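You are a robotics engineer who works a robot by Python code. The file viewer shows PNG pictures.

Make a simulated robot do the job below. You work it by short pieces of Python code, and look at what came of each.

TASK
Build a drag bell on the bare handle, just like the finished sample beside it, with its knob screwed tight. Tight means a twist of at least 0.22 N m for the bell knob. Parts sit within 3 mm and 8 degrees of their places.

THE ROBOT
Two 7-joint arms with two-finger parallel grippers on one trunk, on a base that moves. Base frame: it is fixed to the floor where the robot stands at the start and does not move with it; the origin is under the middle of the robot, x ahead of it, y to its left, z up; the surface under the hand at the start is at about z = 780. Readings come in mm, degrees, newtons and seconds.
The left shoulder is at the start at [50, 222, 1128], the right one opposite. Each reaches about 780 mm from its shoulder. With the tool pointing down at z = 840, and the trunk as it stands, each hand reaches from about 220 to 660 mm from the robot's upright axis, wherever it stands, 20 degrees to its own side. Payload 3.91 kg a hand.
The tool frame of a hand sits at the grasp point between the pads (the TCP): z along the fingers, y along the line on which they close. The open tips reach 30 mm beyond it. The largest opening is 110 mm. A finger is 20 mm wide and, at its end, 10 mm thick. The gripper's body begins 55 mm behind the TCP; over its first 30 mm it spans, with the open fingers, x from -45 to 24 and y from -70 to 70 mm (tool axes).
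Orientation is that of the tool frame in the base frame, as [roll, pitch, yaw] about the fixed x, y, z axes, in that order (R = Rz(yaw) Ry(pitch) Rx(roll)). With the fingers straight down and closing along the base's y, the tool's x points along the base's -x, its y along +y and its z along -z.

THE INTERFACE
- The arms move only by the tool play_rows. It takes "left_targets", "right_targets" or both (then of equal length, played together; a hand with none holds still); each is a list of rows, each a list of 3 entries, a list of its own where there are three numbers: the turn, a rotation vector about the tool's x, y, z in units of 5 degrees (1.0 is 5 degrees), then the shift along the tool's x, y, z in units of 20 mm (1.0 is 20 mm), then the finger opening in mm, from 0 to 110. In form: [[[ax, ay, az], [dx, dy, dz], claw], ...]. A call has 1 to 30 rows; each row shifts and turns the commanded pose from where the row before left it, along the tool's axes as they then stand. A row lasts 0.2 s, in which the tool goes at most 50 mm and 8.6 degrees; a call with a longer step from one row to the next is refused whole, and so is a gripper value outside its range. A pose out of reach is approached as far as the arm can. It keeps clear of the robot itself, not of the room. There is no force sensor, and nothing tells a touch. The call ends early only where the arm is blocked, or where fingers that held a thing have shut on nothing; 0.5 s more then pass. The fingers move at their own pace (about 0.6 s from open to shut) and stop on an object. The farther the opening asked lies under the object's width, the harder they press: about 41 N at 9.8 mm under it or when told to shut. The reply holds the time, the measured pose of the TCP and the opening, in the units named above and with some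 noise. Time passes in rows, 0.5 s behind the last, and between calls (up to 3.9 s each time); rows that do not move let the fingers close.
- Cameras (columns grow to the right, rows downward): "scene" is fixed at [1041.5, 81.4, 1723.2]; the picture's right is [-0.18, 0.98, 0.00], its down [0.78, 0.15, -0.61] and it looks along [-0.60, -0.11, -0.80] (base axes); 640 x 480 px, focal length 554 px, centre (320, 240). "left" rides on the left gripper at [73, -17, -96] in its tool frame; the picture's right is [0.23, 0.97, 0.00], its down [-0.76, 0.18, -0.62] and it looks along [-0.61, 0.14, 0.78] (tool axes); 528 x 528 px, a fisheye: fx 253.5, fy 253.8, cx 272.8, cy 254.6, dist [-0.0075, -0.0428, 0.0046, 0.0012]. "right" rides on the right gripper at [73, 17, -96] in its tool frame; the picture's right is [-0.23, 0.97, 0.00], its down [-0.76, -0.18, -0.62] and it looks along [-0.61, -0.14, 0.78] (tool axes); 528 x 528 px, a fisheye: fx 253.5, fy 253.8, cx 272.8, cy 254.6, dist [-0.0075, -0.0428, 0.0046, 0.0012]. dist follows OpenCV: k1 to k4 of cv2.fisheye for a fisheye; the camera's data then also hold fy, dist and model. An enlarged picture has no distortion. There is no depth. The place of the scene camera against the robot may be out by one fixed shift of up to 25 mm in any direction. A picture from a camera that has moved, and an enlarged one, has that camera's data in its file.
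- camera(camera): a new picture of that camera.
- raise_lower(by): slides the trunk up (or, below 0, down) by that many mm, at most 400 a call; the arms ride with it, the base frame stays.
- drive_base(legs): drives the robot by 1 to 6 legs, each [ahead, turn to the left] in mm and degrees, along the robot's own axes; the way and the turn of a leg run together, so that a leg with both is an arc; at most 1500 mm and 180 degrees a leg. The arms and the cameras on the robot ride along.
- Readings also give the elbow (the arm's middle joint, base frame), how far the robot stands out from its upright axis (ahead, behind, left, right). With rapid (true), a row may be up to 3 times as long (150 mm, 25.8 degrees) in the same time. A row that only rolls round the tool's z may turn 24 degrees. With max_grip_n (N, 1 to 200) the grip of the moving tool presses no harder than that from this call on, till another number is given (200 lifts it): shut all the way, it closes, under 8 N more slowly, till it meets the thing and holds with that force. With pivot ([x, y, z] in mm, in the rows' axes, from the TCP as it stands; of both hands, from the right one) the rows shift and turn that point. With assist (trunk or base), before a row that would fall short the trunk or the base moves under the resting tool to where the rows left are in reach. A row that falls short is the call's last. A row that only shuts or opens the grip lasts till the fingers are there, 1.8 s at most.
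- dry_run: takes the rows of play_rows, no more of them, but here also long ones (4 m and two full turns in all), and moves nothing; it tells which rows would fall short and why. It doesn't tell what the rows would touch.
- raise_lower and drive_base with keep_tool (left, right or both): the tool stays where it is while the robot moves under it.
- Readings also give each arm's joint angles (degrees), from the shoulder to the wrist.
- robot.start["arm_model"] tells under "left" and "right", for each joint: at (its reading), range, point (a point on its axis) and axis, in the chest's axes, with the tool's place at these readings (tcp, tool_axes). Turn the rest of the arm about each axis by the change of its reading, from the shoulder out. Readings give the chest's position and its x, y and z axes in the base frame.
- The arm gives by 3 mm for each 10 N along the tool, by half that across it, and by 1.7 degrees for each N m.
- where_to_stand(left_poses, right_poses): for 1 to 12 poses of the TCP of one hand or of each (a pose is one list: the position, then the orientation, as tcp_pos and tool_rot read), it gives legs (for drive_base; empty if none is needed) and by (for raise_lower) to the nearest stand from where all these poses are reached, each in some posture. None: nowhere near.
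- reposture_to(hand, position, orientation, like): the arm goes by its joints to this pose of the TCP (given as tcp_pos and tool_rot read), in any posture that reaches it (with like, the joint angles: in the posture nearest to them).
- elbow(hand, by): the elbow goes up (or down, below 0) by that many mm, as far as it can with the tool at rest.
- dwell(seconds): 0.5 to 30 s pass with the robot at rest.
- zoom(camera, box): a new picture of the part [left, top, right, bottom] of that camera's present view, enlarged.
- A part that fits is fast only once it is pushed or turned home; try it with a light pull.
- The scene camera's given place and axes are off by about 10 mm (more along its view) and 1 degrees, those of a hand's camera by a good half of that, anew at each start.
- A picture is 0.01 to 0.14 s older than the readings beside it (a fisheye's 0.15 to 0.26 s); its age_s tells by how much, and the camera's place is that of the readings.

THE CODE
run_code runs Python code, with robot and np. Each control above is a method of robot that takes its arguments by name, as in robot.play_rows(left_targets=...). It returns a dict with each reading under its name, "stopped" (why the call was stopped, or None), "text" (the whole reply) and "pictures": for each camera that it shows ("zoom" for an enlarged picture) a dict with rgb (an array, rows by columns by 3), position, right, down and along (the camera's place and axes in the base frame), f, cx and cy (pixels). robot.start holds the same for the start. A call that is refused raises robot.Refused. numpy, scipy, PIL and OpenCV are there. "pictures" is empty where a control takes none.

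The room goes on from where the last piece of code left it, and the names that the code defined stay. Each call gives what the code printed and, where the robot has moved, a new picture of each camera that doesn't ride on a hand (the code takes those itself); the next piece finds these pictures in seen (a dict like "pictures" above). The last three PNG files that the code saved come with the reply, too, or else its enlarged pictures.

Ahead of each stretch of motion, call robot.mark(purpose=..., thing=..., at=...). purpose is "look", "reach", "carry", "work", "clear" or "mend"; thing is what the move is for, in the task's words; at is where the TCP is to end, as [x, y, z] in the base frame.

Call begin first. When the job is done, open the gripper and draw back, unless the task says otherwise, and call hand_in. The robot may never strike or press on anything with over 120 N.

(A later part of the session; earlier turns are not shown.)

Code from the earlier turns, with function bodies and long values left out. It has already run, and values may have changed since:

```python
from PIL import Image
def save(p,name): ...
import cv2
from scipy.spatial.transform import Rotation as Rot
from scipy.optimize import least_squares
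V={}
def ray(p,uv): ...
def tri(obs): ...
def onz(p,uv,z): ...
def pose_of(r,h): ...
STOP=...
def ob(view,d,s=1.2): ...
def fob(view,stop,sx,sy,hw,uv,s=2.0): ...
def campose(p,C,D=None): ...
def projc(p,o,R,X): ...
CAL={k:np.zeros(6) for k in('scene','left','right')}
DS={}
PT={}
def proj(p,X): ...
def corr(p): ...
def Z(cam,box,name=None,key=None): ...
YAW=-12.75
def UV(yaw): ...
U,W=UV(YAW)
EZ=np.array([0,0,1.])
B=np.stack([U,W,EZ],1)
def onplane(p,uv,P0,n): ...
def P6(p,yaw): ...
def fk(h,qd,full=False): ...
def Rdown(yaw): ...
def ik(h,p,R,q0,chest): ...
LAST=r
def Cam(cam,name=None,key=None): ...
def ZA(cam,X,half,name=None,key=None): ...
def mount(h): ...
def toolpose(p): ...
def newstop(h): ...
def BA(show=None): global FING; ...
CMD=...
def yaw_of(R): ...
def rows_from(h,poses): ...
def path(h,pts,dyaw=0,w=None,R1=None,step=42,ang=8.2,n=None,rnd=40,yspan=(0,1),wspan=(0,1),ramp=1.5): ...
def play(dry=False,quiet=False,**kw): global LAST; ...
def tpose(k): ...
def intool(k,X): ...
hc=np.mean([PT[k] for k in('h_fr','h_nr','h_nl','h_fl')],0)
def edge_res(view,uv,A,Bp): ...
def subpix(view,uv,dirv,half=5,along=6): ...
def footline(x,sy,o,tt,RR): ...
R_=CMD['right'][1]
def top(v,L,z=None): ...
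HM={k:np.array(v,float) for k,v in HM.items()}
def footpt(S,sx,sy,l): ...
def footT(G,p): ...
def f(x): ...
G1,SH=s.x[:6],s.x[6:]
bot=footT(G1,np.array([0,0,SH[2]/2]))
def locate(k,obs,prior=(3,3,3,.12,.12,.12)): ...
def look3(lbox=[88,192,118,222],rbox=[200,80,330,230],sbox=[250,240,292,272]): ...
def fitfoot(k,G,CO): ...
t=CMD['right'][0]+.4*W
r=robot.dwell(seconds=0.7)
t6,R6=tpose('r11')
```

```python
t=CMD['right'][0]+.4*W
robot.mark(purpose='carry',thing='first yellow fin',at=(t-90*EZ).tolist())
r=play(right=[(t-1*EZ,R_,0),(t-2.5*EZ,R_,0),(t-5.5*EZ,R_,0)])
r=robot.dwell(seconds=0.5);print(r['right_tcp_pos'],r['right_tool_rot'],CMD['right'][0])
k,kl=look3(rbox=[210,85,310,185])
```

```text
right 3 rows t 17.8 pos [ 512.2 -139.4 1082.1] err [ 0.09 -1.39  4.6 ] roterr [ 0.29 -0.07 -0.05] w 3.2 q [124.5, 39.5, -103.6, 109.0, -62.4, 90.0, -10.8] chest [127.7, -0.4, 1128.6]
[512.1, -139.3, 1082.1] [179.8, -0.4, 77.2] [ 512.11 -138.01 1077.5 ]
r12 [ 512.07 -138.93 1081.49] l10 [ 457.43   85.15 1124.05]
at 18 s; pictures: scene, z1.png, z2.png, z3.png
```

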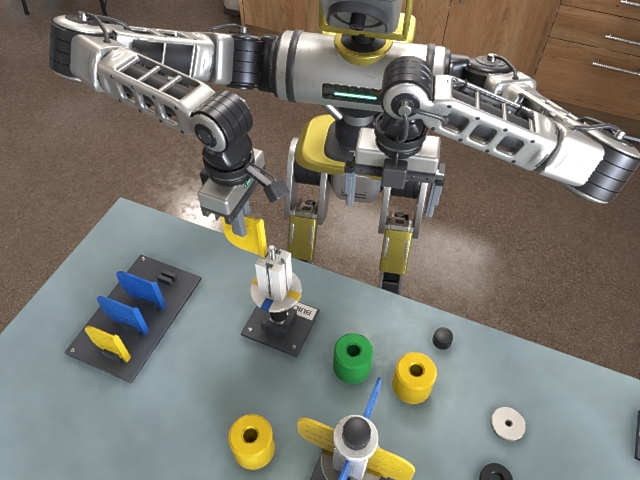

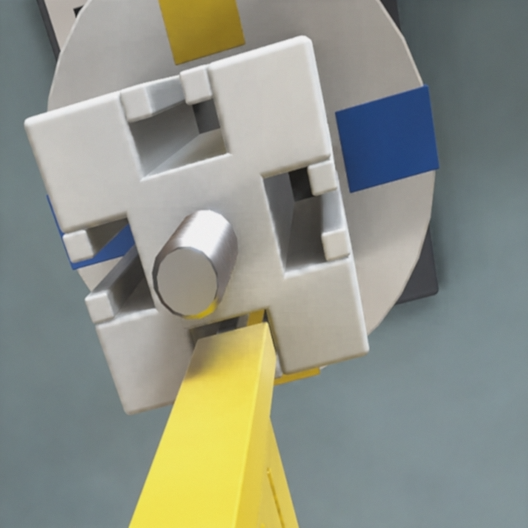

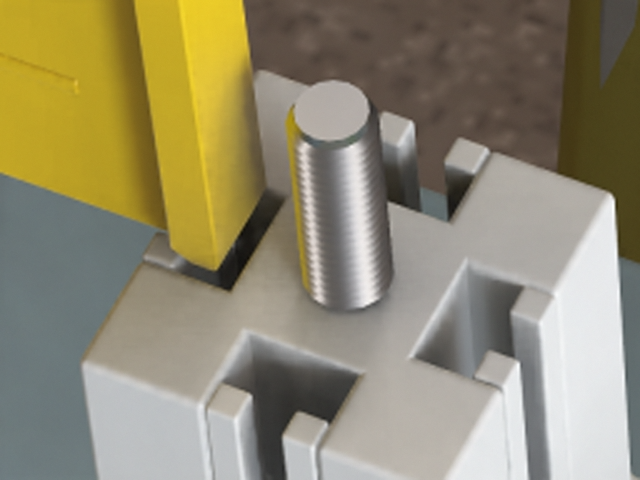

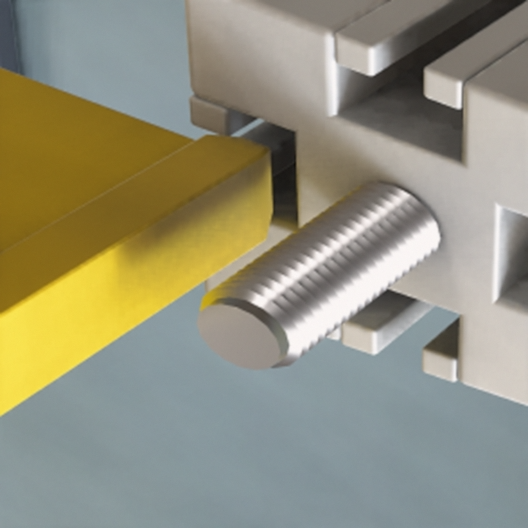

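```python
t=CMD['right'][0].copy();t[2]=1083.2
robot.mark(purpose='mend',thing='first yellow fin',at=t.tolist())
r=play(right=[(t,R_,0),(t-.8*U,R_,0)])
r=robot.dwell(seconds=0.7);print(r['right_tcp_pos'],r['right_tool_rot'],CMD['right'][0])
k,kl=look3(rbox=[210,85,310,185])
def track(ref,new,pts,w=14,sr=40):
    A=cv2.cvtColor(V[ref]['rgb'],cv2.COLOR_RGB2GRAY).astype(np.float32);Bm=cv2.cvtColor(V[new]['rgb'],cv2.COLOR_RGB2GRAY).astype(np.float32)
    pad=w+sr;A=cv2.copyMakeBorder(A,pad,pad,pad,pad,cv2.BORDER_REPLICATE);Bm=cv2.copyMakeBorder(Bm,pad,pad,pad,pad,cv2.BORDER_REPLICATE);out={}
    for n,(u,v) in pts.items():
        x,y=int(u)+pad,int(v)+pad;m=cv2.matchTemplate(Bm[y-pad:y+pad+1,x-pad:x+pad+1],A[y-w:y+w+1,x-w:x+w+1],cv2.TM_CCOEFF_NORMED)
        j,i=np.unravel_index(m.argmax(),m.shape)
        if m.max()>.9:out[n]=(u+i-sr,v+j-sr)
    return out
REF={'h_nl':(24,119),'h_fl':(310,28),'h_fr':(368,351),'h_nr':(126,412),'sL_n':(143,177),'sL_f':(231,152),'sF_l':(261,175),'sF_r':(285,270),'sR_f':(268,305),'sR_n':(188,328),'sN_r':(155,307)}
d=track('r11_a',k+'_a',REF,sr=25);print(d);locate(k,{k+'_a':d});t6,R6=tpose(k);print('bottom',(t6+R6@bot-hc)@B)
```

```text
right 2 rows t 19.1 pos [ 512.  -138.2 1084.3] err [ 0.67 -0.37  1.1 ] roterr [-0.08  0.12 -0.05] w 3.2 q [124.7, 39.2, -103.4, 108.8, -62.0, 90.6, -10.7] chest [128.3, -0.4, 1128.4]
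[512.1, -138.3, 1084.4] [-179.9, 0.1, 77.2] [ 511.33 -137.83 1083.2 ]
r13 [ 511.61 -139.9  1083.34] l11 [ 457.89   85.04 1124.12]
{'h_nl': (np.int64(34), np.int64(123)), 'h_fl': (np.int64(316), np.int64(31)), 'h_fr': (np.int64(375), np.int64(354)), 'h_nr': (np.int64(134), np.int64(414)), 'sL_n': (np.int64(153), np.int64(180)), 'sL_f': (np.int64(239), np.int64(156)), 'sF_l': (np.int64(269), np.int64(178)), 'sF_r': (np.int64(293), np.int64(272)), 'sR_f': (np.int64(275), np.int64(307)), 'sR_n': (np.int64(194), np.int64(329)), 'sN_r': (np.int64(164), np.int64(309))}
r13 corr [-0.97  0.92 -0.61  0.01 -0.01  0.06] rms 2.3662532385230586
bottom [ -0.35 -14.33   0.91]
at 20 s; pictures: scene, z1.png, z2.png, z3.png
```

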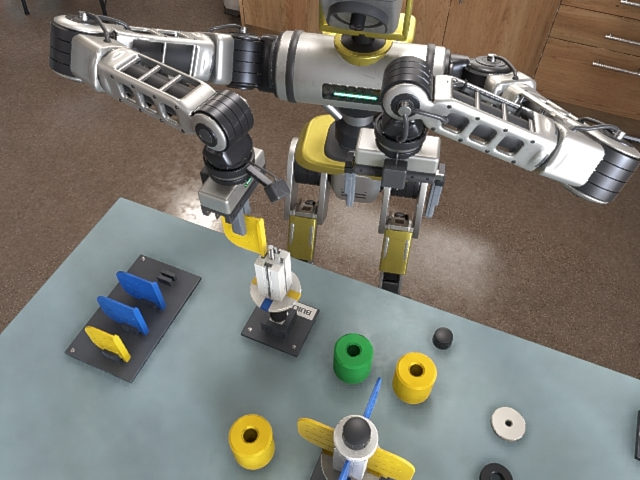

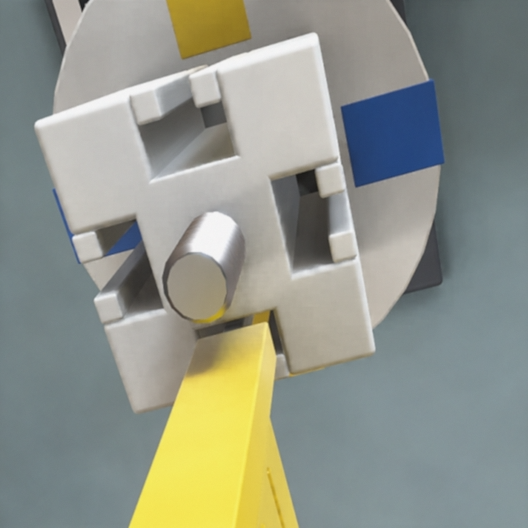

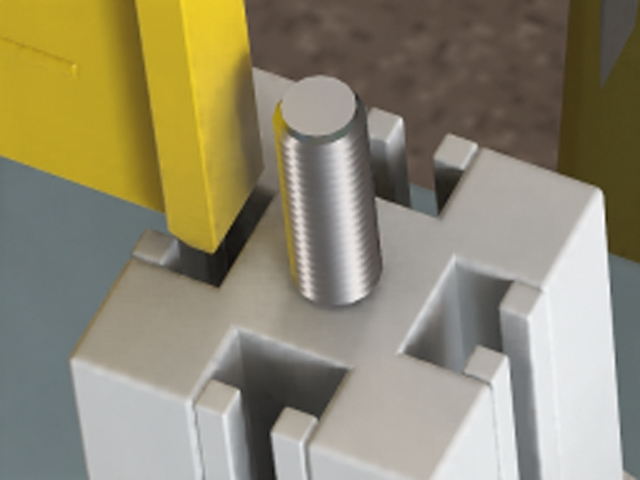

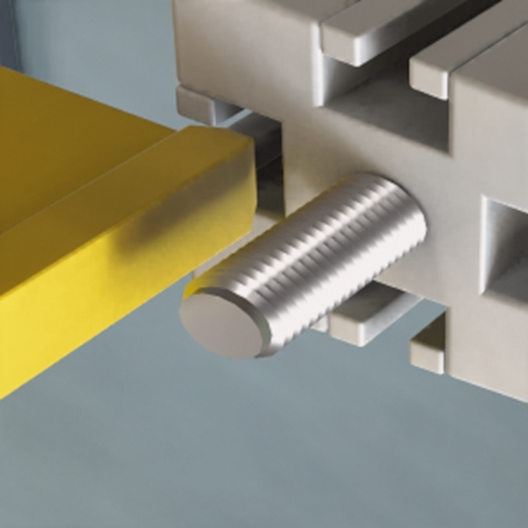

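```python
t=CMD['right'][0]+.28*U-.1*W
robot.mark(purpose='carry',thing='first yellow fin',at=(t-90*EZ).tolist())
r=play(right=[(t-.5*EZ,R_,0),(t-2.5*EZ,R_,0),(t-6*EZ,R_,0)])
r=robot.dwell(seconds=0.5);print(r['right_tcp_pos'],r['right_tool_rot'],CMD['right'][0])
k,kl=look3(rbox=[210,85,310,185])
d=track('r11_a',k+'_a',REF,sr=25);locate(k,{k+'_a':d});t6,R6=tpose(k);print('bottom',(t6+R6@bot-hc)@B)
```

```text
right 3 rows t 20.9 pos [ 512.5 -138.6 1077.3] err [ 0.92 -0.61  0.1 ] roterr [-0.08  0.12 -0.05] w 3.2 q [124.1, 39.4, -103.7, 109.3, -62.7, 89.9, -10.5] chest [128.3, -0.4, 1128.4]
[512.6, -138.7, 1077.1] [-179.9, 0.1, 77.2] [ 511.58 -137.99 1077.2 ]
r14 [ 511.14 -138.64 1077.16] l12 [ 457.88   85.15 1124.12]
r14 corr [-0.29 -0.28 -0.83 -0.   -0.01  0.03] rms 2.8496542100958413
bottom [ -0.2  -14.27  -5.5 ]
at 21 s; pictures: scene, z1.png, z2.png, z3.png
```

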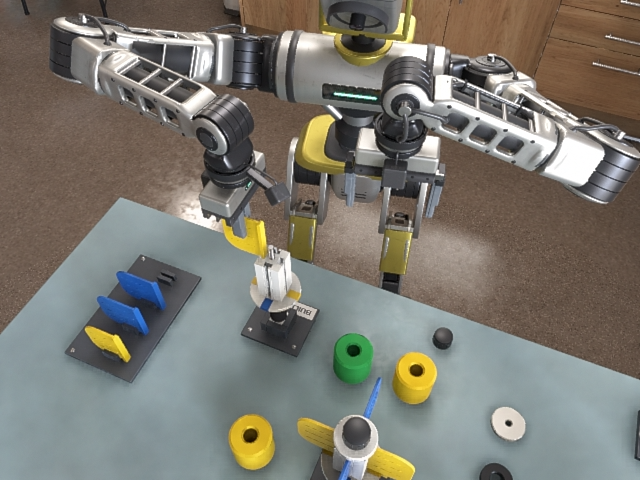

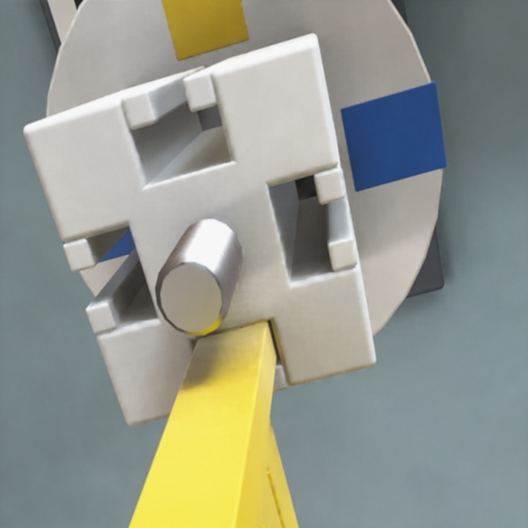

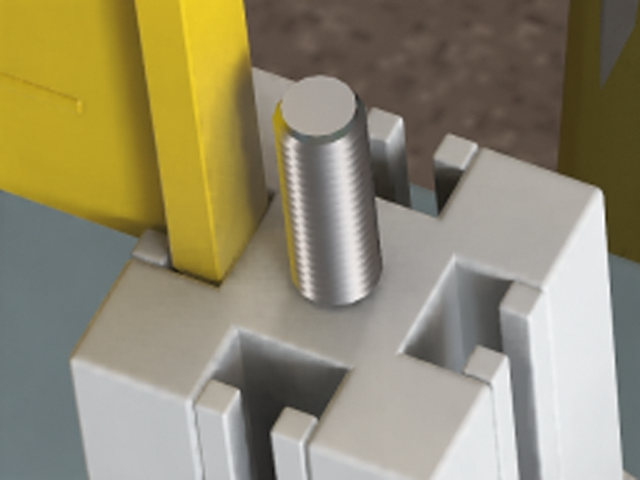

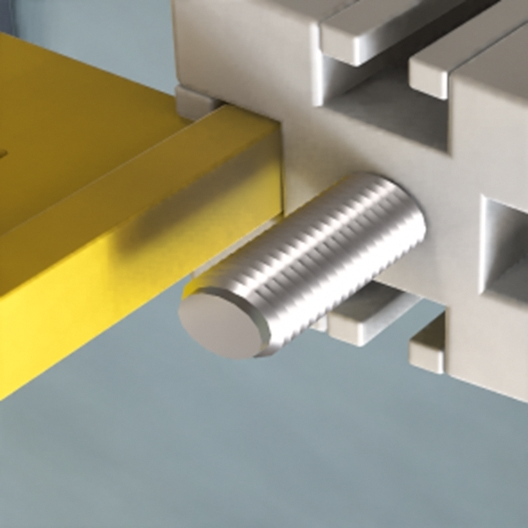

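```python
t=CMD['right'][0]-.2*W;t[2]=995
robot.mark(purpose='work',thing='first yellow fin',at=(t-3*EZ).tolist())
pp=path('right',[t],step=16)+[(t-2.5*EZ,R_,0),(t-5*EZ,R_,0)]
r=play(right=pp)
r=robot.dwell(seconds=0.5);print(r['right_tcp_pos'],r['right_tool_rot'],CMD['right'][0])
k,kl=look3(rbox=[160,70,330,240],sbox=[215,225,325,320],lbox=[80,130,180,230])
```

```text
right 9 rows t 23.3 pos [ 510.6 -138.2  993.4] err [-0.94 -0.01  3.4 ] roterr [-0.1   0.02 -0.05] w 3.2 q [116.2, 40.2, -109.9, 115.2, -72.8, 79.8, -7.2] chest [127.8, -0.4, 1128.4]
[510.6, -138.2, 993.3] [-180.0, 0.0, 77.2] [ 511.54 -138.19  990.  ]
r15 [ 510.04 -139.23  990.98] l13 [ 457.43   85.14 1124.05]
at 24 s; pictures: scene, z1.png, z2.png, z3.png
```

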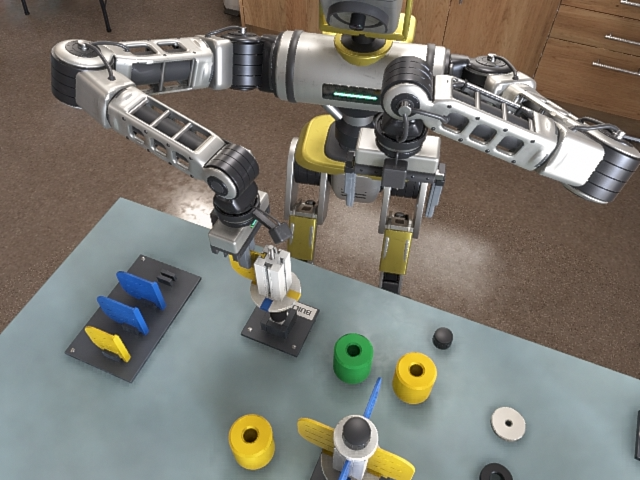

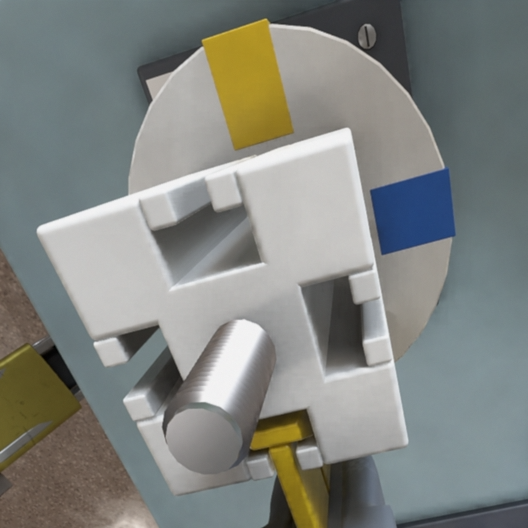

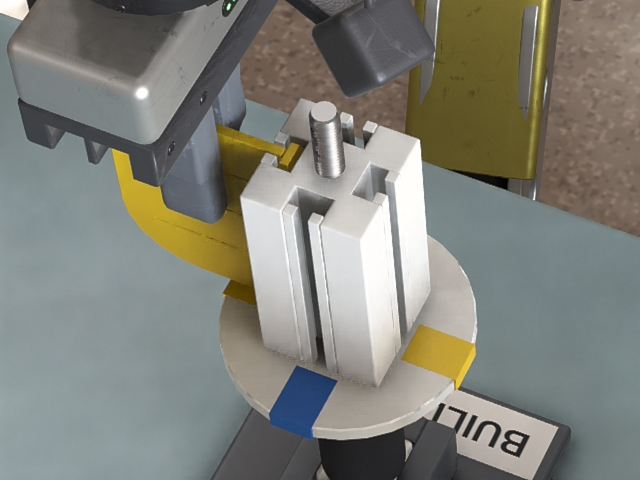

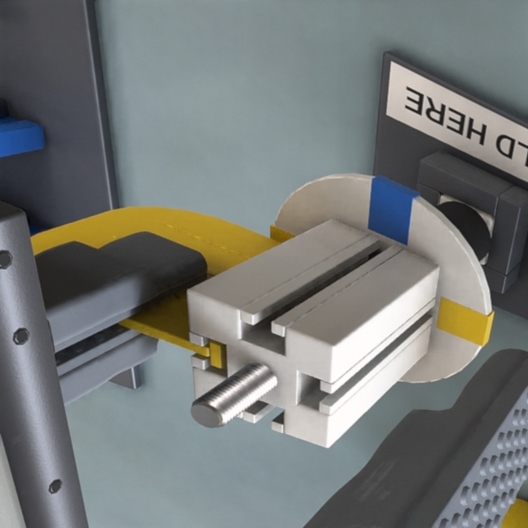

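```python
p0=CMD['right'][0].copy();p0[2]=993
robot.mark(purpose='clear',thing='first yellow fin',at=(p0-60*W).tolist())
play(right=[(p0,R_,0),(p0,R_,32)])
g2=PT['ft2']-36.6*W+.2*U;g2[2]=867.5;print(g2,PT['ft2'])
robot.mark(purpose='reach',thing='first blue fin',at=g2.tolist())
pp=path('right',[p0-95*W+5*EZ,g2+[0,0,110],g2],rnd=50)
print(np.array([(x[0]-hc)@B for x in pp]))
r=play(right=pp);r=robot.dwell(seconds=0.5)
k=newstop('right');print(k,STOP[k][0])
Z('right',[170,120,330,300],'z1.png',k+'_a');
print(proj(k+'_a',STOP[k][0]+STOP[k][1]@footT(G1,np.array([0,0,-SH[2]/2]))))
```

```text
right 2 rows t 24.5 pos [ 510.5 -138.1  993.2] err [-1.04  0.09  0.2 ] roterr [ 0.    0.   -0.05] w 32.1 q [116.3, 40.2, -109.9, 115.3, -72.8, 79.8, -7.2] chest [128.2, -0.4, 1128.1]
[ 523.19 -358.34  867.5 ] [ 531.07 -322.6   876.11]
[[   0.37  -66.47   -8.75]
 [   0.69 -107.16   -6.75]
 [   6.99 -147.33   -7.44]
 [  21.49 -185.06  -11.9 ]
 [  39.8  -220.88  -18.37]
 [  55.54 -251.64  -38.14]
 [  60.32 -260.98  -76.77]
 [  60.32 -260.98 -117.52]
 [  60.32 -260.98 -135.18]]
right 9 rows t 26.8 pos [ 523.1 -359.1  866.6] err [-0.09 -0.76 -0.9 ] roterr [-0.08  0.12 -0.05] w 32.1 q [107.2, 71.1, -124.5, 107.7, -90.2, 71.2, -42.3] chest [128.3, -0.5, 1128.0]
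r16 [ 522.26 -359.6   866.02]
[[241.52 262.2 ]]
at 27 s; pictures: scene, z1.png
```

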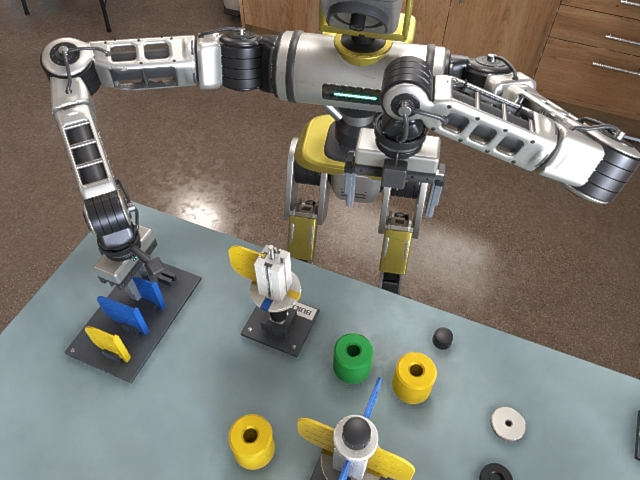

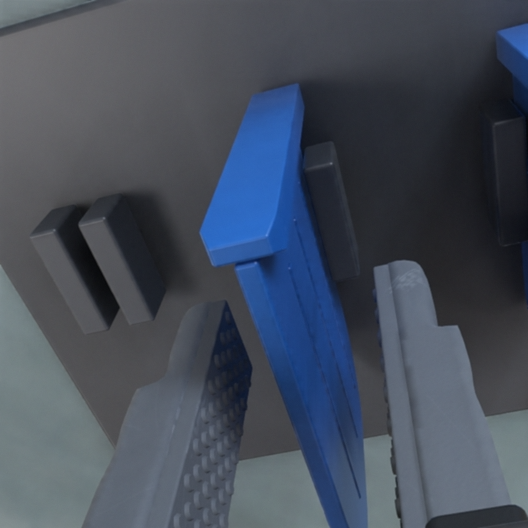

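```python
p0=CMD['right'][0].copy()
r=play(right=[(p0,R_,0)])
assert 2<r['right_width']<6
t=hc-51.3*U+.2*W;t[2]=1087
pp=path('right',[[p0[0],p0[1],1112],t+[0,0,22]-25*U-60*W,t+[0,0,14],t+[0,0,5]],dyaw=-90,rnd=130,yspan=(.22,.92),ramp=2.0)
pp.append((t,pp[-1][1],0))
tl=np.array([PT['cap'][0],PT['cap'][1],880])
pl_=path('left',[tl+[0,0,90],tl],dyaw=32,w=82,rnd=80)
print(np.array([np.r_[(x[0]-hc)@B,yaw_of(x[1])] for x in pp]),len(pl_));play(right=pp,left=pl_,dry=True)
```

```text
right 1 rows t 27.9 pos [ 523.8 -357.5  867.5] err [0.61 0.84 0.  ] roterr [ 0.    0.   -0.05] w 2.8 q [107.3, 71.2, -124.5, 107.8, -90.2, 71.2, -42.2] chest [128.3, -0.4, 1128.0]
[[  60.32 -260.98 -124.32   77.25]
 [  60.32 -260.98  -97.95   77.25]
 [  60.32 -260.98  -66.92   77.25]
 [  60.32 -260.98  -35.89   77.25]
 [  60.13 -260.69   -4.87   72.61]
 [  58.24 -257.91   25.92   64.77]
 [  52.54 -249.52   55.13   56.93]
 [  42.22 -234.32   79.85   49.09]
 [  27.71 -212.96   96.63   41.25]
 [  11.04 -188.4   105.22   33.41]
 [  -6.31 -162.86  107.71   25.57]
 [ -23.74 -137.19  107.47   17.73]
 [ -41.17 -111.53  107.09    9.89]
 [ -58.56  -85.83  106.7     2.05]
 [ -68.73  -56.94  105.25   -5.79]
 [ -62.64  -27.01  101.95  -12.75]
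 [ -52.58   -2.86   98.63  -12.75]
 [ -51.3     0.2    89.32  -12.75]
 [ -51.3     0.2    84.32  -12.75]] 12
19 every row is in reach
at 28 s; pictures: scene
```

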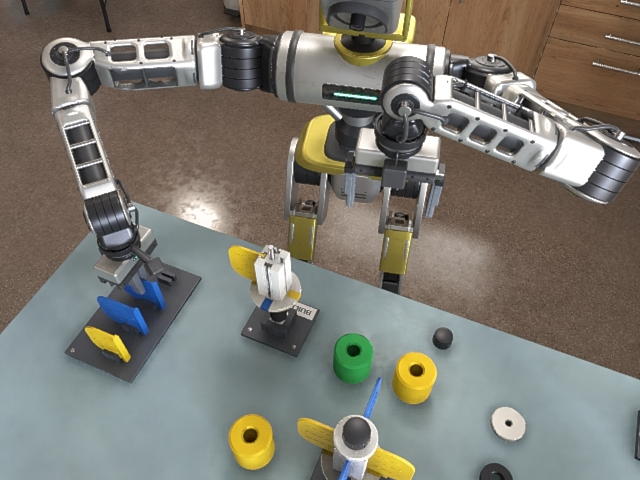

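```python
robot.mark(purpose='carry',thing='first blue fin',at=t.tolist())
r=play(right=pp,left=pl_);r=robot.dwell(seconds=0.7)
k=newstop('right');print(k,STOP[k][0]);kl=newstop('left')
Z('right',[210,85,310,185],'z1.png',k+'_a');Z('right',[205,135,285,215],'z2.png',k+'_b');Z('scene',[250,212,310,267],'z3.png','s_'+k);
```

```text
left 19 rows t 32.1 pos [639.5 343.8 880.6] err [-2.01  1.55  0.6 ] roterr [-0.02  0.22  0.2 ] w 82.9 q [85.8, 52.5, -94.7, 77.6, 89.2, -81.7, 57.4] chest [128.0, 1.0, 1129.1]
right 19 rows t 32.1 pos [ 471.3  -79.  1085.8] err [-0.66 -0.04 -1.2 ] roterr [0.14 0.17 0.45] w 2.8 q [134.4, 28.9, -110.0, 112.7, -52.8, 80.2, 86.0] chest [128.0, 1.0, 1129.1]
r17 [ 470.79  -77.59 1085.66]
at 33 s; pictures: scene, z1.png, z2.png, z3.png
```

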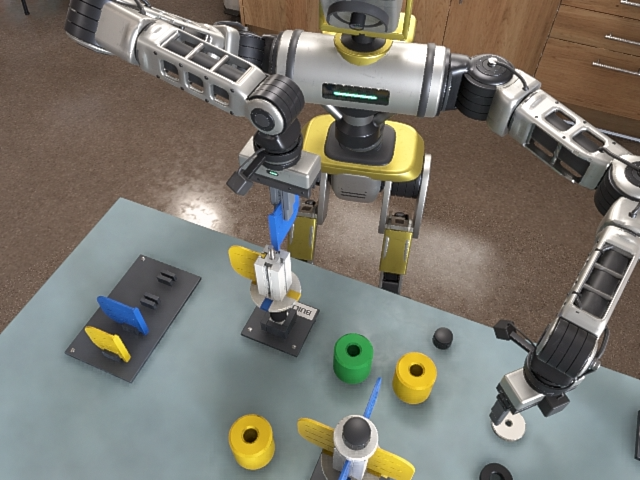

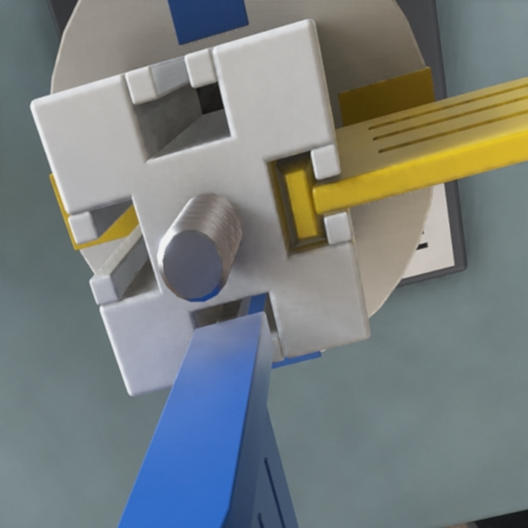

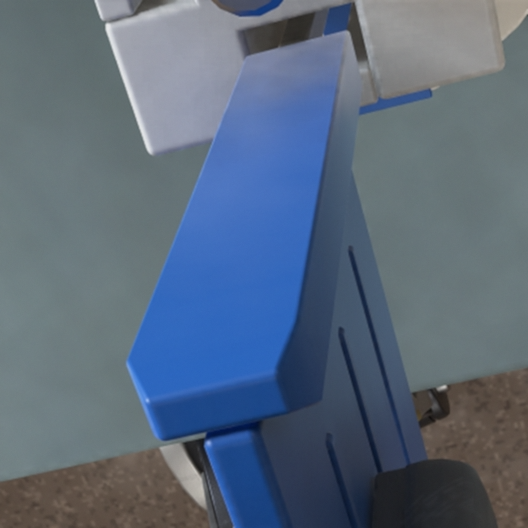

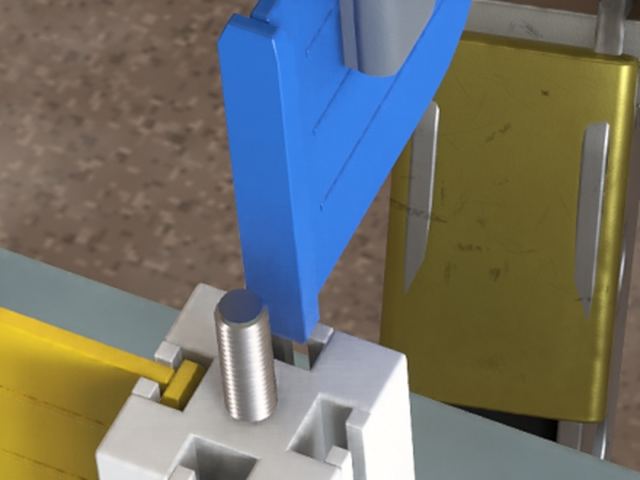

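```python
def slotB(slot):
    return Rot.from_euler('z',{'R':0,'N':-90,'F':90,'L':180}[slot],degrees=True).as_matrix()@B
def locate2(k,obs,slot,prior=(3,3,3,.12,.12,.3)):
    Bk=slotB(slot)
    def f(e):
        D={k:e};r=[(projc(V[v],*campose(V[v],CAL,D),hc+Bk@HM[n])[0]-uv)/V[v]['f']*180/.15 for v,d in obs.items() for n,uv in d.items()]
        return np.concatenate(r+[e/prior])
    s=least_squares(f,np.zeros(6),loss='soft_l1');DS[k]=s.x;print(k,len(s.fun)//2-3,'pts corr',s.x,'rms',np.sqrt((s.fun[:-6]**2).mean()))
def toolpt(v,uv,z):
    t,R=tpose(V[v]['stop']);o,d=ray(corr(v),uv);o=(o-t)@R;d=d@R;return o+d*(z-o[2])/d[2]
def inhand(v,n,f,dz=0):
    zs=bot[2]-SH[3];ref=(toolpt('r13_a',(199,339),zs)+toolpt('r13_a',(266,322),zs))/2
    return bot+(toolpt(v,n,zs+dz)+toolpt(v,f,zs+dz))/2-ref
def report(k,slot,b):
    t,R=tpose(k);Bk=slotB(slot);x=(t+R@b-hc)@Bk;print(slot,'bottom',x,'yaw',yaw_of(Bk.T@R)-90);return x
P17={'h_nl':(29,101),'h_fl':(313,16),'h_fr':(369,338),'h_nr':(129,397),'sL_n':(147,160),'sL_f':(232,136),'sF_l':(264,160),'sF_r':(287,255),'sR_f':(269,291),'sR_n':(189,312),'sN_r':(160,290)}
print(track('r11_a','r17_a',REF,sr=25))
locate2('r17',{'r17_a':P17},'N');bot2=inhand('r17_a',(196,329),(265,312));print(bot2);report('r17','N',bot2)
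def fitG(k,CO):
    t,R=tpose(k)
    f=lambda G:np.concatenate([(proj(v,t+R@footT(G,footpt(SH,sx,sy,l)))[0]-uv)/V[v]['f']*np.linalg.norm(V[v]['position']-hc) for v,uv,sx,sy,l in CO]+[(G-G1)*[.01,.01,.05,.2,.05,.3]])
    s=least_squares(f,G1,loss='soft_l1',f_scale=.3);b=footT(s.x,np.array([0,0,SH[2]/2]));print('G',s.x,'res',s.fun[:-6],'bottom in tool',b);return b
fitG('r17',[('r17_a',(196,329),1,-1,2),('r17_a',(265,312),1,1,2),('r17_b',(277,375),1,1,0),('r17_b',(148,404),1,-1,0),('r17_b',(288,414),-1,1,0),('r17_b',(160,441),-1,-1,0),('r17_b',(126,364),1,-1,1),('r17_b',(323,401),-1,1,1),
 ('s_r17',(305,341),1,-1,2),('s_r17',(320,319),-1,-1,2),('s_r17',(218,43),1,1,1),('s_r17',(228,25),1,1,0),('s_r17',(271,38),1,-1,0),('s_r17',(234,13),-1,1,0)])
im=np.hstack([cv2.resize(V[v]['rgb'][270:390,170:300],None,fx=4,fy=4,interpolation=cv2.INTER_CUBIC) for v in('r13_a','r17_a')]);Image.fromarray(im).save('z1.png')
```

```text
{'h_nl': (np.int64(28), np.int64(103)), 'h_fl': (np.int64(307), np.int64(18)), 'h_nr': (np.int64(128), np.int64(397)), 'sL_f': (np.int64(231), np.int64(137)), 'sF_l': (np.int64(264), np.int64(161)), 'sF_r': (np.int64(288), np.int64(259))}
r17 11 pts corr [ 0.16 -1.79 -1.08  0.   -0.01  0.19] rms 1.4533747720522037
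[37.07  0.31 79.1 ]
N bottom [  0.19 -15.24   2.75] yaw 0.5639692876613083
G [36.85  0.33 34.64  0.    0.05  0.21] res [-0.04  0.16  0.13 -0.04  0.13  0.24 -0.31  0.35  0.21 -0.13 -0.1   0.11  0.07 -0.39 -0.12  0.01  0.2   0.15 -0.16  0.04 -0.19  0.17 -0.25 -0.23
  0.37  0.18 -0.17  0.1 ] bottom in tool [36.88  0.33 79.53]
at 33 s; pictures: z1.png
```

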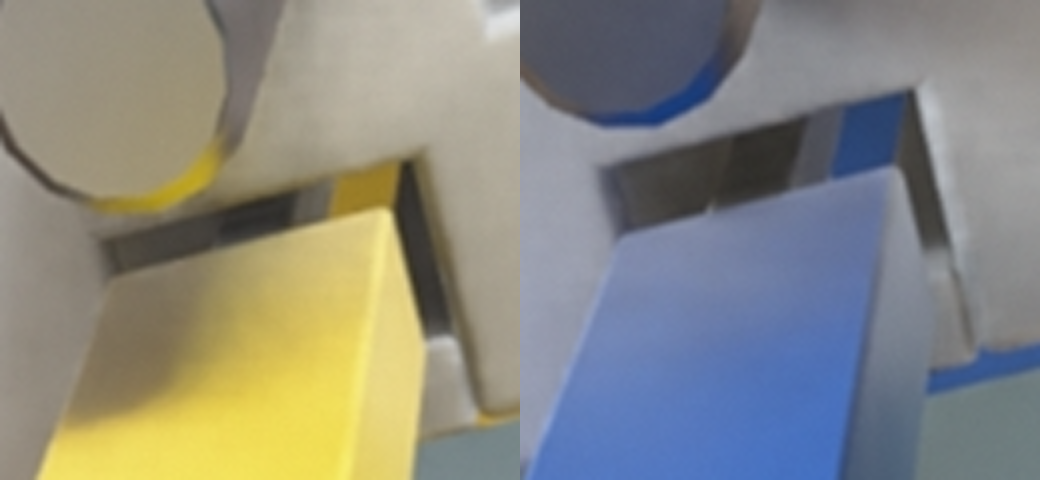

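```python
def trimmed(slot,d,dyaw=0,b=None):
    p,R,w=CMD['right'];b=bot if b is None else b;R2=Rot.from_euler('z',dyaw,degrees=True).as_matrix()@R
    return p+R@b-R2@b+slotB(slot)@np.array(d,float),R2,0
def remeasure(ref,P,slot,b):
    robot.dwell(seconds=0.5);k=newstop('right');Z('right',[210,85,310,185],'z1.png',k+'_a')
    d=track(ref,k+'_a',P,sr=25);locate2(k,{k+'_a':d},slot);return report(k,slot,b)
tp=trimmed('N',(-.35,.75,-1.7),-.45,bot2)
robot.mark(purpose='carry',thing='first blue fin',at=(tp[0]-91*EZ).tolist())
play(right=[tp]);x=remeasure('r17_a',P17,'N',bot2)
```

```text
right 1 rows t 33.2 pos [ 473.5  -79.  1084.9] err [ 0.66 -0.5  -0.4 ] roterr [ 0.  -0.   0.4] w 2.8 q [134.3, 28.8, -110.2, 112.5, -52.9, 80.0, 86.4] chest [128.0, 1.0, 1129.1]
r18 10 pts corr [ 0.32 -1.28 -0.07  0.   -0.01  0.15] rms 1.7142964435752064
N bottom [  0.13 -14.3    1.74] yaw 0.027101790142722848
at 34 s; pictures: scene, z1.png
```

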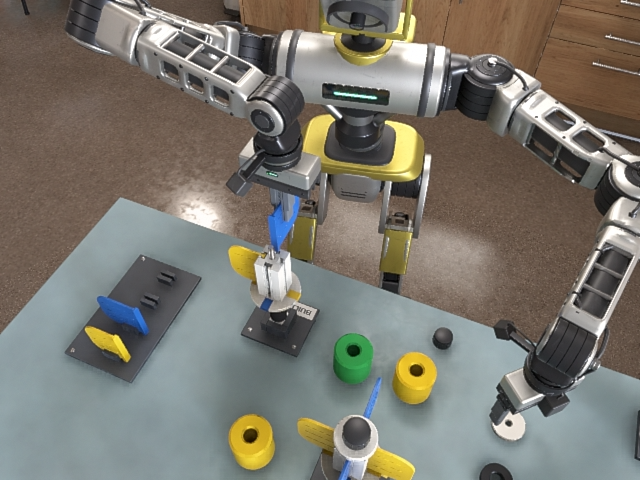

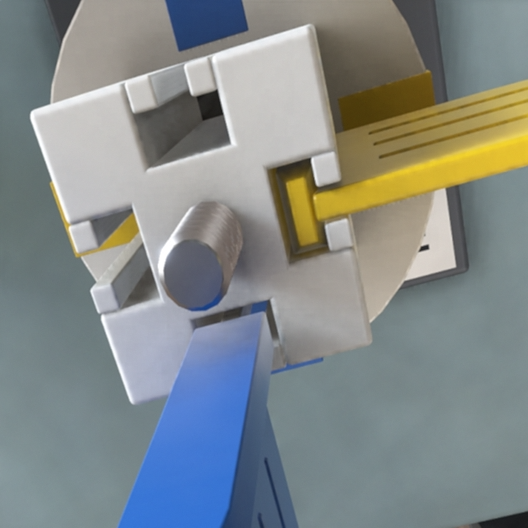

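```python
def insert(ref,P,slot,b,x,thing):
    p,R,_=trimmed(slot,(-.15-x[0],-14.4-x[1],0));h=x[2]
    robot.mark(purpose='work',thing=thing,at=(p-(h+90)*EZ).tolist())
    play(right=[(p-.4*h*EZ,R,0),(p-(h+1.2)*EZ,R,0),(p-(h+5)*EZ,R,0)])
    y=remeasure(ref,P,slot,b)
    if y[2]>-3.2 or LAST['right_tcp_pos'][2]-CMD['right'][0][2]>2.5: print('NOT IN');return y
    t=CMD['right'][0]-(87.7+y[2])*EZ
    play(right=path('right',[t],step=16)+[(t-2.5*EZ,R,0),(t-5*EZ,R,0)]);robot.dwell(seconds=0.5)
    k=newstop('right');Z('right',[160,70,330,240],'z1.png',k+'_a');Z('scene',[215,215,335,320],'z2.png','s_'+k);save(V[k+'_full'],'z3.png')
y=insert('r17_a',P17,'N',bot2,x,'first blue fin')
```

```text
right 3 rows t 34.6 pos [ 470.7  -78.  1079.2] err [-2.1   0.21  0.64] roterr [ 0.  -0.   0.4] w 2.8 q [133.9, 28.8, -110.6, 113.3, -53.6, 79.1, 86.9] chest [128.0, 1.0, 1129.1]
r19 10 pts corr [ 0.35  0.4  -2.41 -0.01 -0.    0.12] rms 1.8524137591738024
N bottom [  0.39 -15.13  -4.66] yaw -0.03664689553981759
right 9 rows t 37.1 pos [472.7 -78.2 993.4] err [-0.1   0.01  2.88] roterr [ 0.  -0.   0.2] w 2.8 q [127.0, 26.5, -118.3, 119.0, -64.2, 67.4, 92.0] chest [127.6, 0.2, 1127.8]
at 38 s; pictures: scene, z1.png, z2.png, z3.png
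```

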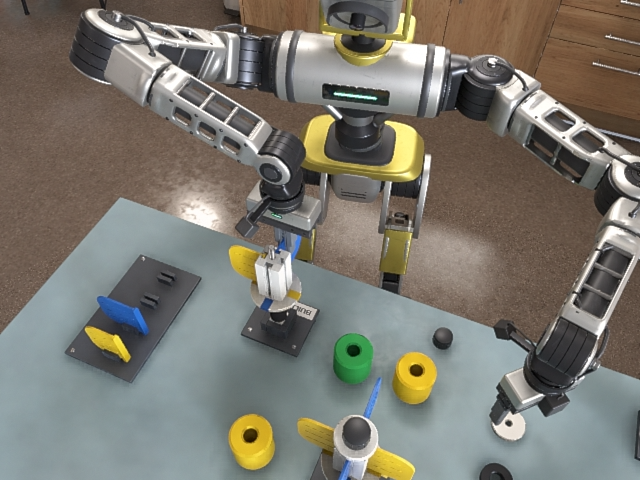

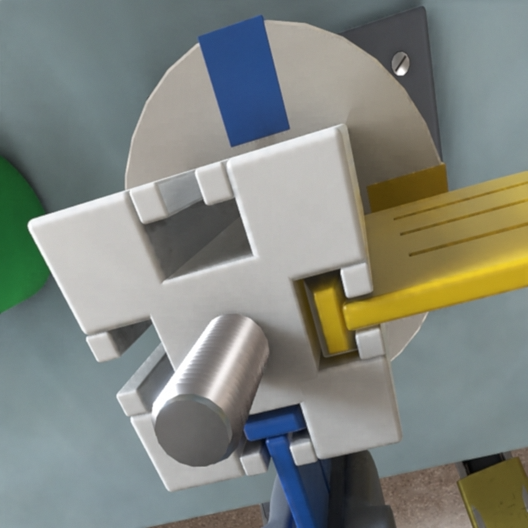

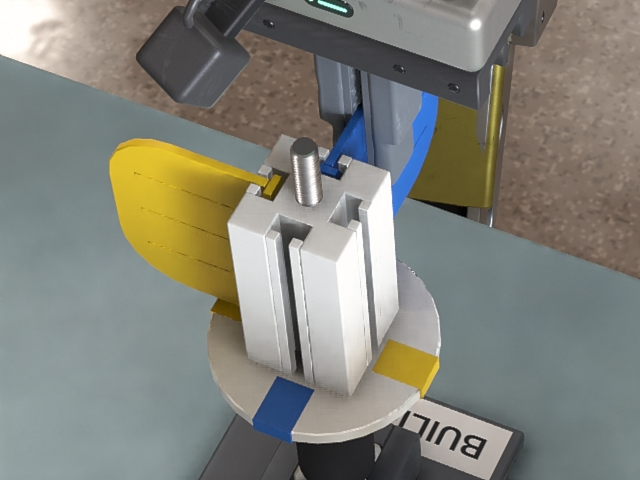

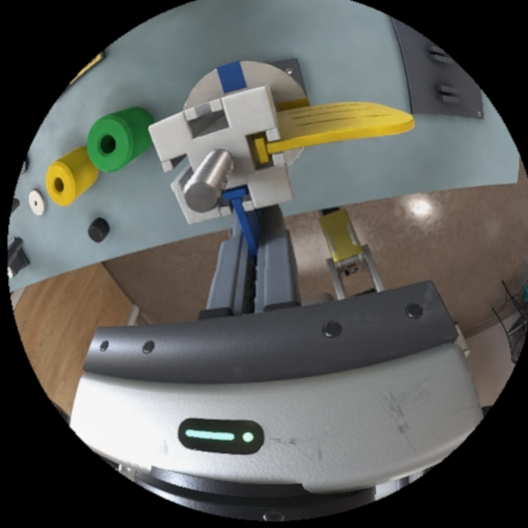

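```python
p0,Rc,_=CMD['right'];p0=p0.copy();p0[2]=993.3
robot.mark(purpose='clear',thing='first blue fin',at=(p0+80*EZ).tolist())
play(right=[(p0,Rc,0),(p0,Rc,32)])
g3=PT['ft3']-36.0*W-.2*U;g3[2]=867.5;print(g3,(PT['ft3']-hc)@B,(PT['ft2']-hc)@B,(PT['ft4']-hc)@B)
robot.mark(purpose='reach',thing='second blue fin',at=g3.tolist())
pp=path('right',[p0+100*EZ,g3+[0,0,130],g3],rnd=50,dyaw=90,R1=R_,yspan=(.15,.8))
print(np.array([(x[0]-hc)@B for x in pp]))
r=play(right=pp);r=robot.dwell(seconds=0.5)
k=newstop('right');print(k,STOP[k][0])
Z('right',[170,120,330,300],'z1.png',k+'_a');
```

```text
right 2 rows t 38.3 pos [471.8 -78.7 992.9] err [-1.   -0.49 -0.4 ] roterr [-0.1   0.02  0.2 ] w 32.0 q [127.2, 26.5, -118.2, 119.0, -64.0, 67.5, 92.0] chest [127.9, 0.2, 1127.6]
[ 581.84 -371.06  867.5 ] [ 120.53 -224.45 -127.49] [  60.12 -224.38 -126.57] [ 179.89 -224.51 -126.9 ]
[[ -50.65    1.12    3.19]
 [ -50.65    1.12   32.2 ]
 [ -49.07   -1.3    60.91]
 [ -37.8   -18.53   78.82]
 [ -22.24  -42.34   74.7 ]
 [  -7.06  -65.56   66.2 ]
 [   8.12  -88.78   57.69]
 [  23.29 -111.99   49.19]
 [  38.47 -135.21   40.69]
 [  53.65 -158.43   32.18]
 [  68.82 -181.64   23.68]
 [  84.   -204.86   15.18]
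 [  99.09 -227.94    6.2 ]
 [ 112.03 -247.74  -10.17]
 [ 119.13 -258.6   -35.75]
 [ 120.33 -260.45  -64.59]
 [ 120.33 -260.45  -93.6 ]
 [ 120.33 -260.45 -122.61]
 [ 120.33 -260.45 -135.18]]
right 19 rows t 42.6 pos [ 583.  -371.4  868.1] err [ 1.16 -0.34  0.6 ] roterr [-0.16 -0.27 -0.05] w 32.0 q [103.4, 62.1, -121.7, 92.0, -84.4, 69.9, -49.9] chest [128.8, -0.8, 1127.5]
r21 [ 582.94 -371.39  866.86]
at 43 s; pictures: scene, z1.png
```

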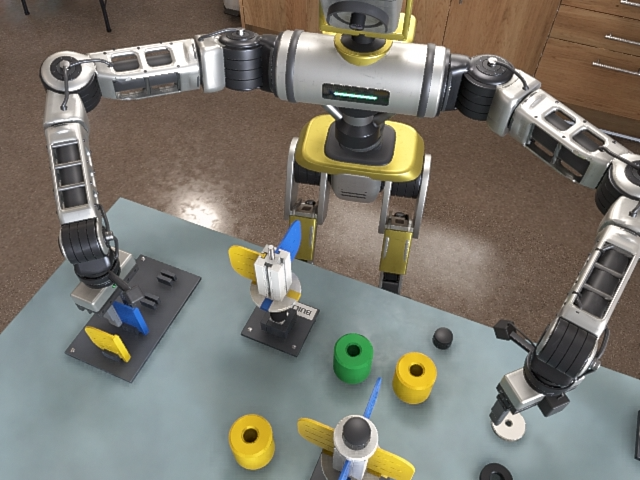

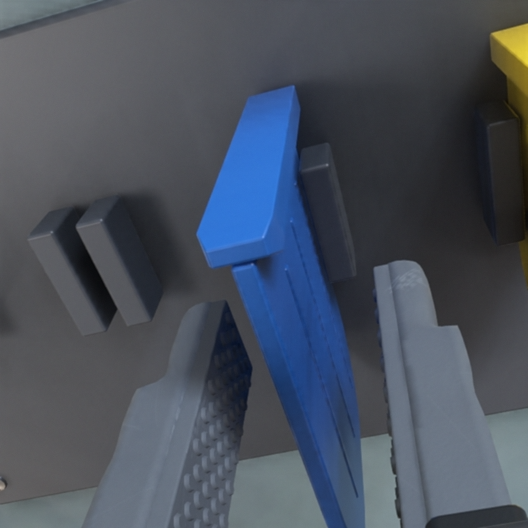

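```python
OFF=.83*U+1.1*W
p0,Rc,_=CMD['right']
r=play(right=[(p0,Rc,0)])
assert 2<r['right_width']<6
Rt=Rdown(YAW+180);t=hc+slotB('F')@np.array([-.15,-14.4,0])-Rt@bot2+OFF;t[2]=1086.3
pp=path('right',[[p0[0],p0[1],1112],t+[0,0,22]+22*U-60*W,t+[0,0,14],t+[0,0,5]],dyaw=90,rnd=130,yspan=(.22,.92),ramp=2.0)
pp.append((t,pp[-1][1],0))
print(np.array([np.r_[(x[0]-hc)@B,yaw_of(x[1])] for x in pp]))
robot.mark(purpose='carry',thing='second blue fin',at=t.tolist())
r=play(right=pp);r=robot.dwell(seconds=0.7)
k=newstop('right');print(k,STOP[k][0])
Z('right',[210,85,310,185],'z1.png',k+'_a');Z('right',[205,135,285,215],'z2.png',k+'_b');save(V[k+'_full'],'z3.png')
```

```text
right 1 rows t 43.6 pos [ 582.8 -371.5  867.9] err [ 0.96 -0.44  0.4 ] roterr [-0.16 -0.27 -0.05] w 3.2 q [103.3, 62.2, -121.7, 92.1, -84.4, 69.9, -49.9] chest [128.9, -0.8, 1127.5]
[[ 120.33 -260.45 -124.88   77.25]
 [ 120.33 -260.45  -99.86   77.25]
 [ 120.33 -260.45  -70.42   77.25]
 [ 120.33 -260.45  -40.98   77.25]
 [ 120.33 -260.45  -11.54   81.89]
 [ 120.21 -259.9    17.89   89.73]
 [ 119.14 -255.21   46.83   97.57]
 [ 116.35 -243.06   73.28  105.41]
 [ 111.59 -222.26   93.18  113.25]
 [ 105.52 -195.71  103.94  121.09]
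 [  99.   -167.27  107.24  128.93]
 [  92.44 -138.58  107.08  136.77]
 [  85.87 -109.89  106.55  144.61]
 [  79.2   -81.22  105.93  152.45]
 [  71.28  -52.93  104.21  160.29]
 [  61.79  -25.25  101.07  167.25]
 [  53.26   -1.98   97.76  167.25]
 [  52.3     0.64   88.62  167.25]
 [  52.3     0.64   83.62  167.25]]
right 19 rows t 47.9 pos [ 574.1 -100.9 1086.3] err [0.99 0.49 0.  ] roterr [-0.08  0.12 -0.15] w 3.0 q [118.2, 27.9, -100.5, 90.7, -65.1, 93.1, -105.9] chest [128.0, 0.2, 1127.2]
r22 [ 575.   -101.34 1086.38]
at 49 s; pictures: scene, z1.png, z2.png, z3.png
```

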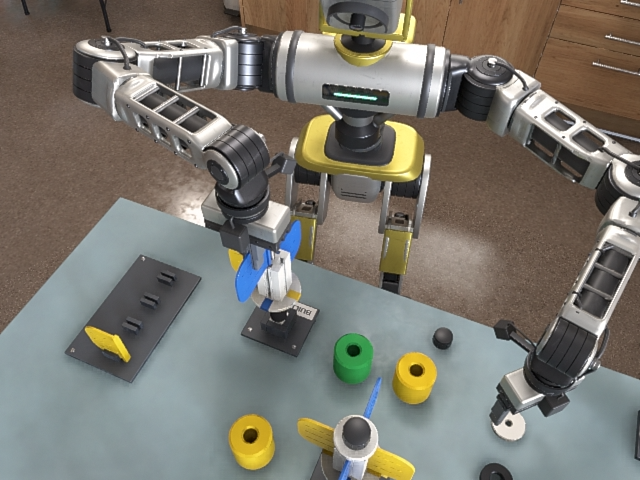

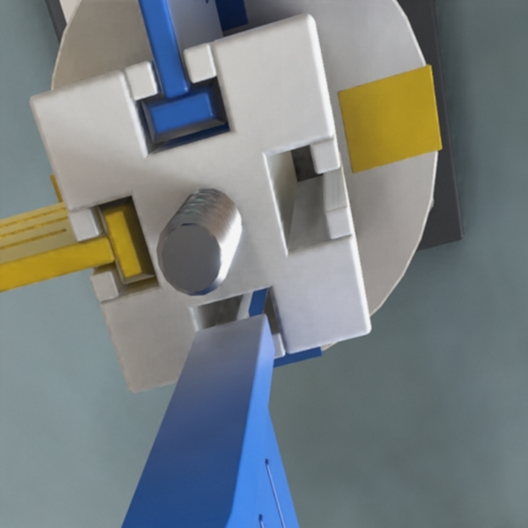

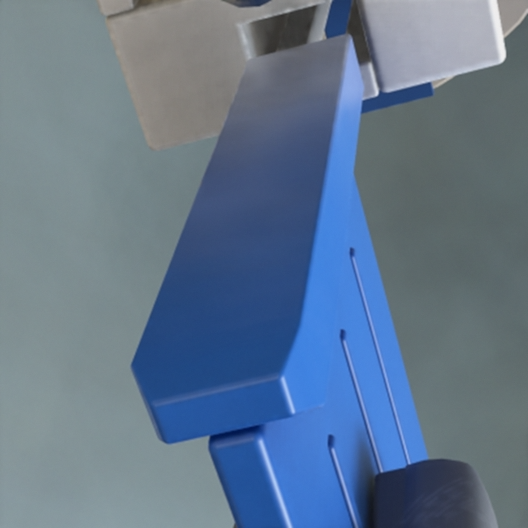

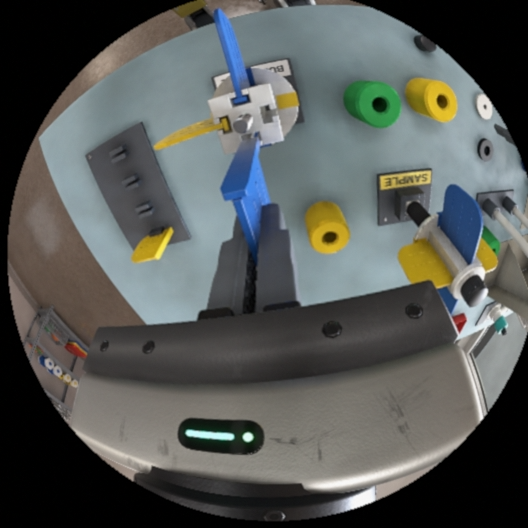

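```python
P22={'h_nl':(29,97),'h_fl':(313,12),'h_fr':(372,333),'h_nr':(128,393),'sL_n':(147,156),'sL_f':(232,131),'sF_l':(263,154),'sF_r':(287,254),'sR_f':(271,286),'sR_n':(189,307),'sN_r':(159,286)}
locate2('r22',{'r22_a':P22},'F');bot3=inhand('r22_a',(197.5,331),(266.5,313.5));print(bot3);x=report('r22','F',bot3)
def crop(v,box,s=4):return cv2.resize(V[v]['rgb'][box[1]:box[3],box[0]:box[2]],None,fx=s,fy=s,interpolation=cv2.INTER_CUBIC)
im=np.hstack([crop(v,[170,270,300,390]) for v in('r17_a','r22_a')]);Image.fromarray(im).save('z1.png')
def aimed(p,X,fov_mm,name,size=640,key=None):
    q=corr(p);a=X-q['position'];dist=np.linalg.norm(a);a/=dist;rr=np.cross(a,EZ);rr/=np.linalg.norm(rr);dd=np.cross(a,rr);f=size*dist/fov_mm
    g=np.stack(np.meshgrid(np.arange(size),np.arange(size)),-1).reshape(-1,2)-size/2
    uv=proj(p,q['position']+100*(a+g[:,:1]/f*rr+g[:,1:]/f*dd)).reshape(size,size,2).astype(np.float32)
    out=dict(rgb=cv2.remap(p['rgb'],uv[...,0],uv[...,1],cv2.INTER_CUBIC),position=q['position'],right=rr,down=dd,along=a,f=f,cx=size/2,cy=size/2);save(out,name);return out
zz=Z('right',[435,245,505,320],None,'r22_s');sm=aimed(zz,np.array([786,85,1005.]),130,'z2.png')
```

```text
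r22 11 pts corr [-1.14 -0.87 -2.03 -0.01  0.01  0.39] rms 1.2392250193003564
[36.77  0.47 79.1 ]
F bottom [  0.09 -16.17   2.7 ] yaw 0.34964703190630075
at 49 s; pictures: z1.png, z2.png
```

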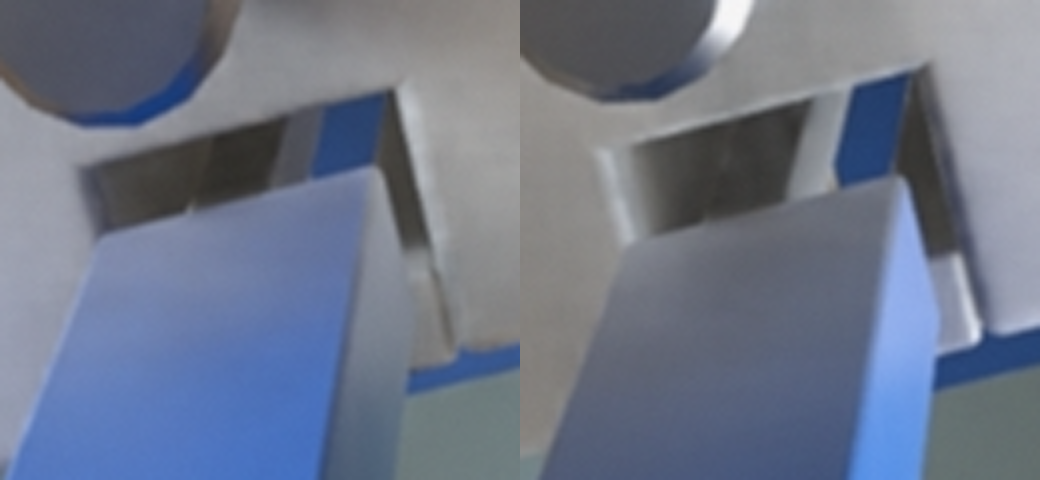

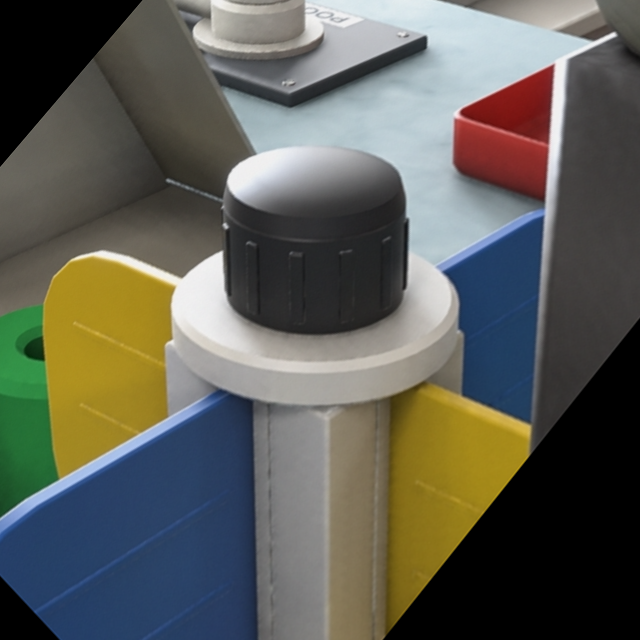

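```python
tp=trimmed('F',(-.25,1.75,-1.4),-.3,bot3)
robot.mark(purpose='carry',thing='second blue fin',at=(tp[0]-91*EZ).tolist())
play(right=[tp]);x=remeasure('r22_a',P22,'F',bot3)
if abs(x[0]+.15)<.45 and abs(x[1]+14.4)<.7: y=insert('r22_a',P22,'F',bot3,x,'second blue fin')
```

```text
right 1 rows t 49.0 pos [ 571.2  -99.9 1086.1] err [-0.1   1.54  1.2 ] roterr [-0.1   0.02  0.15] w 3.0 q [118.2, 28.1, -100.5, 91.4, -65.2, 93.0, -105.5] chest [127.9, 0.2, 1127.2]
r23 9 pts corr [ 0.69 -1.09 -1.74 -0.02  0.    0.25] rms 1.6370820221592748
F bottom [  0.05 -13.94   1.5 ] yaw 0.155800303881648
right 3 rows t 50.3 pos [ 572.2 -102.2 1083. ] err [ 0.49 -0.47  4.6 ] roterr [0.02 0.1  0.15] w 3.0 q [117.9, 28.4, -100.5, 91.5, -65.4, 92.7, -105.6] chest [127.6, 0.3, 1127.4]
r24 9 pts corr [ 0.17 -0.37 -1.74 -0.01  0.01  0.27] rms 1.1852277142318226
F bottom [ -0.61 -14.31  -0.22] yaw 0.20527664058064943
NOT IN
at 51 s; pictures: scene, z1.png
```

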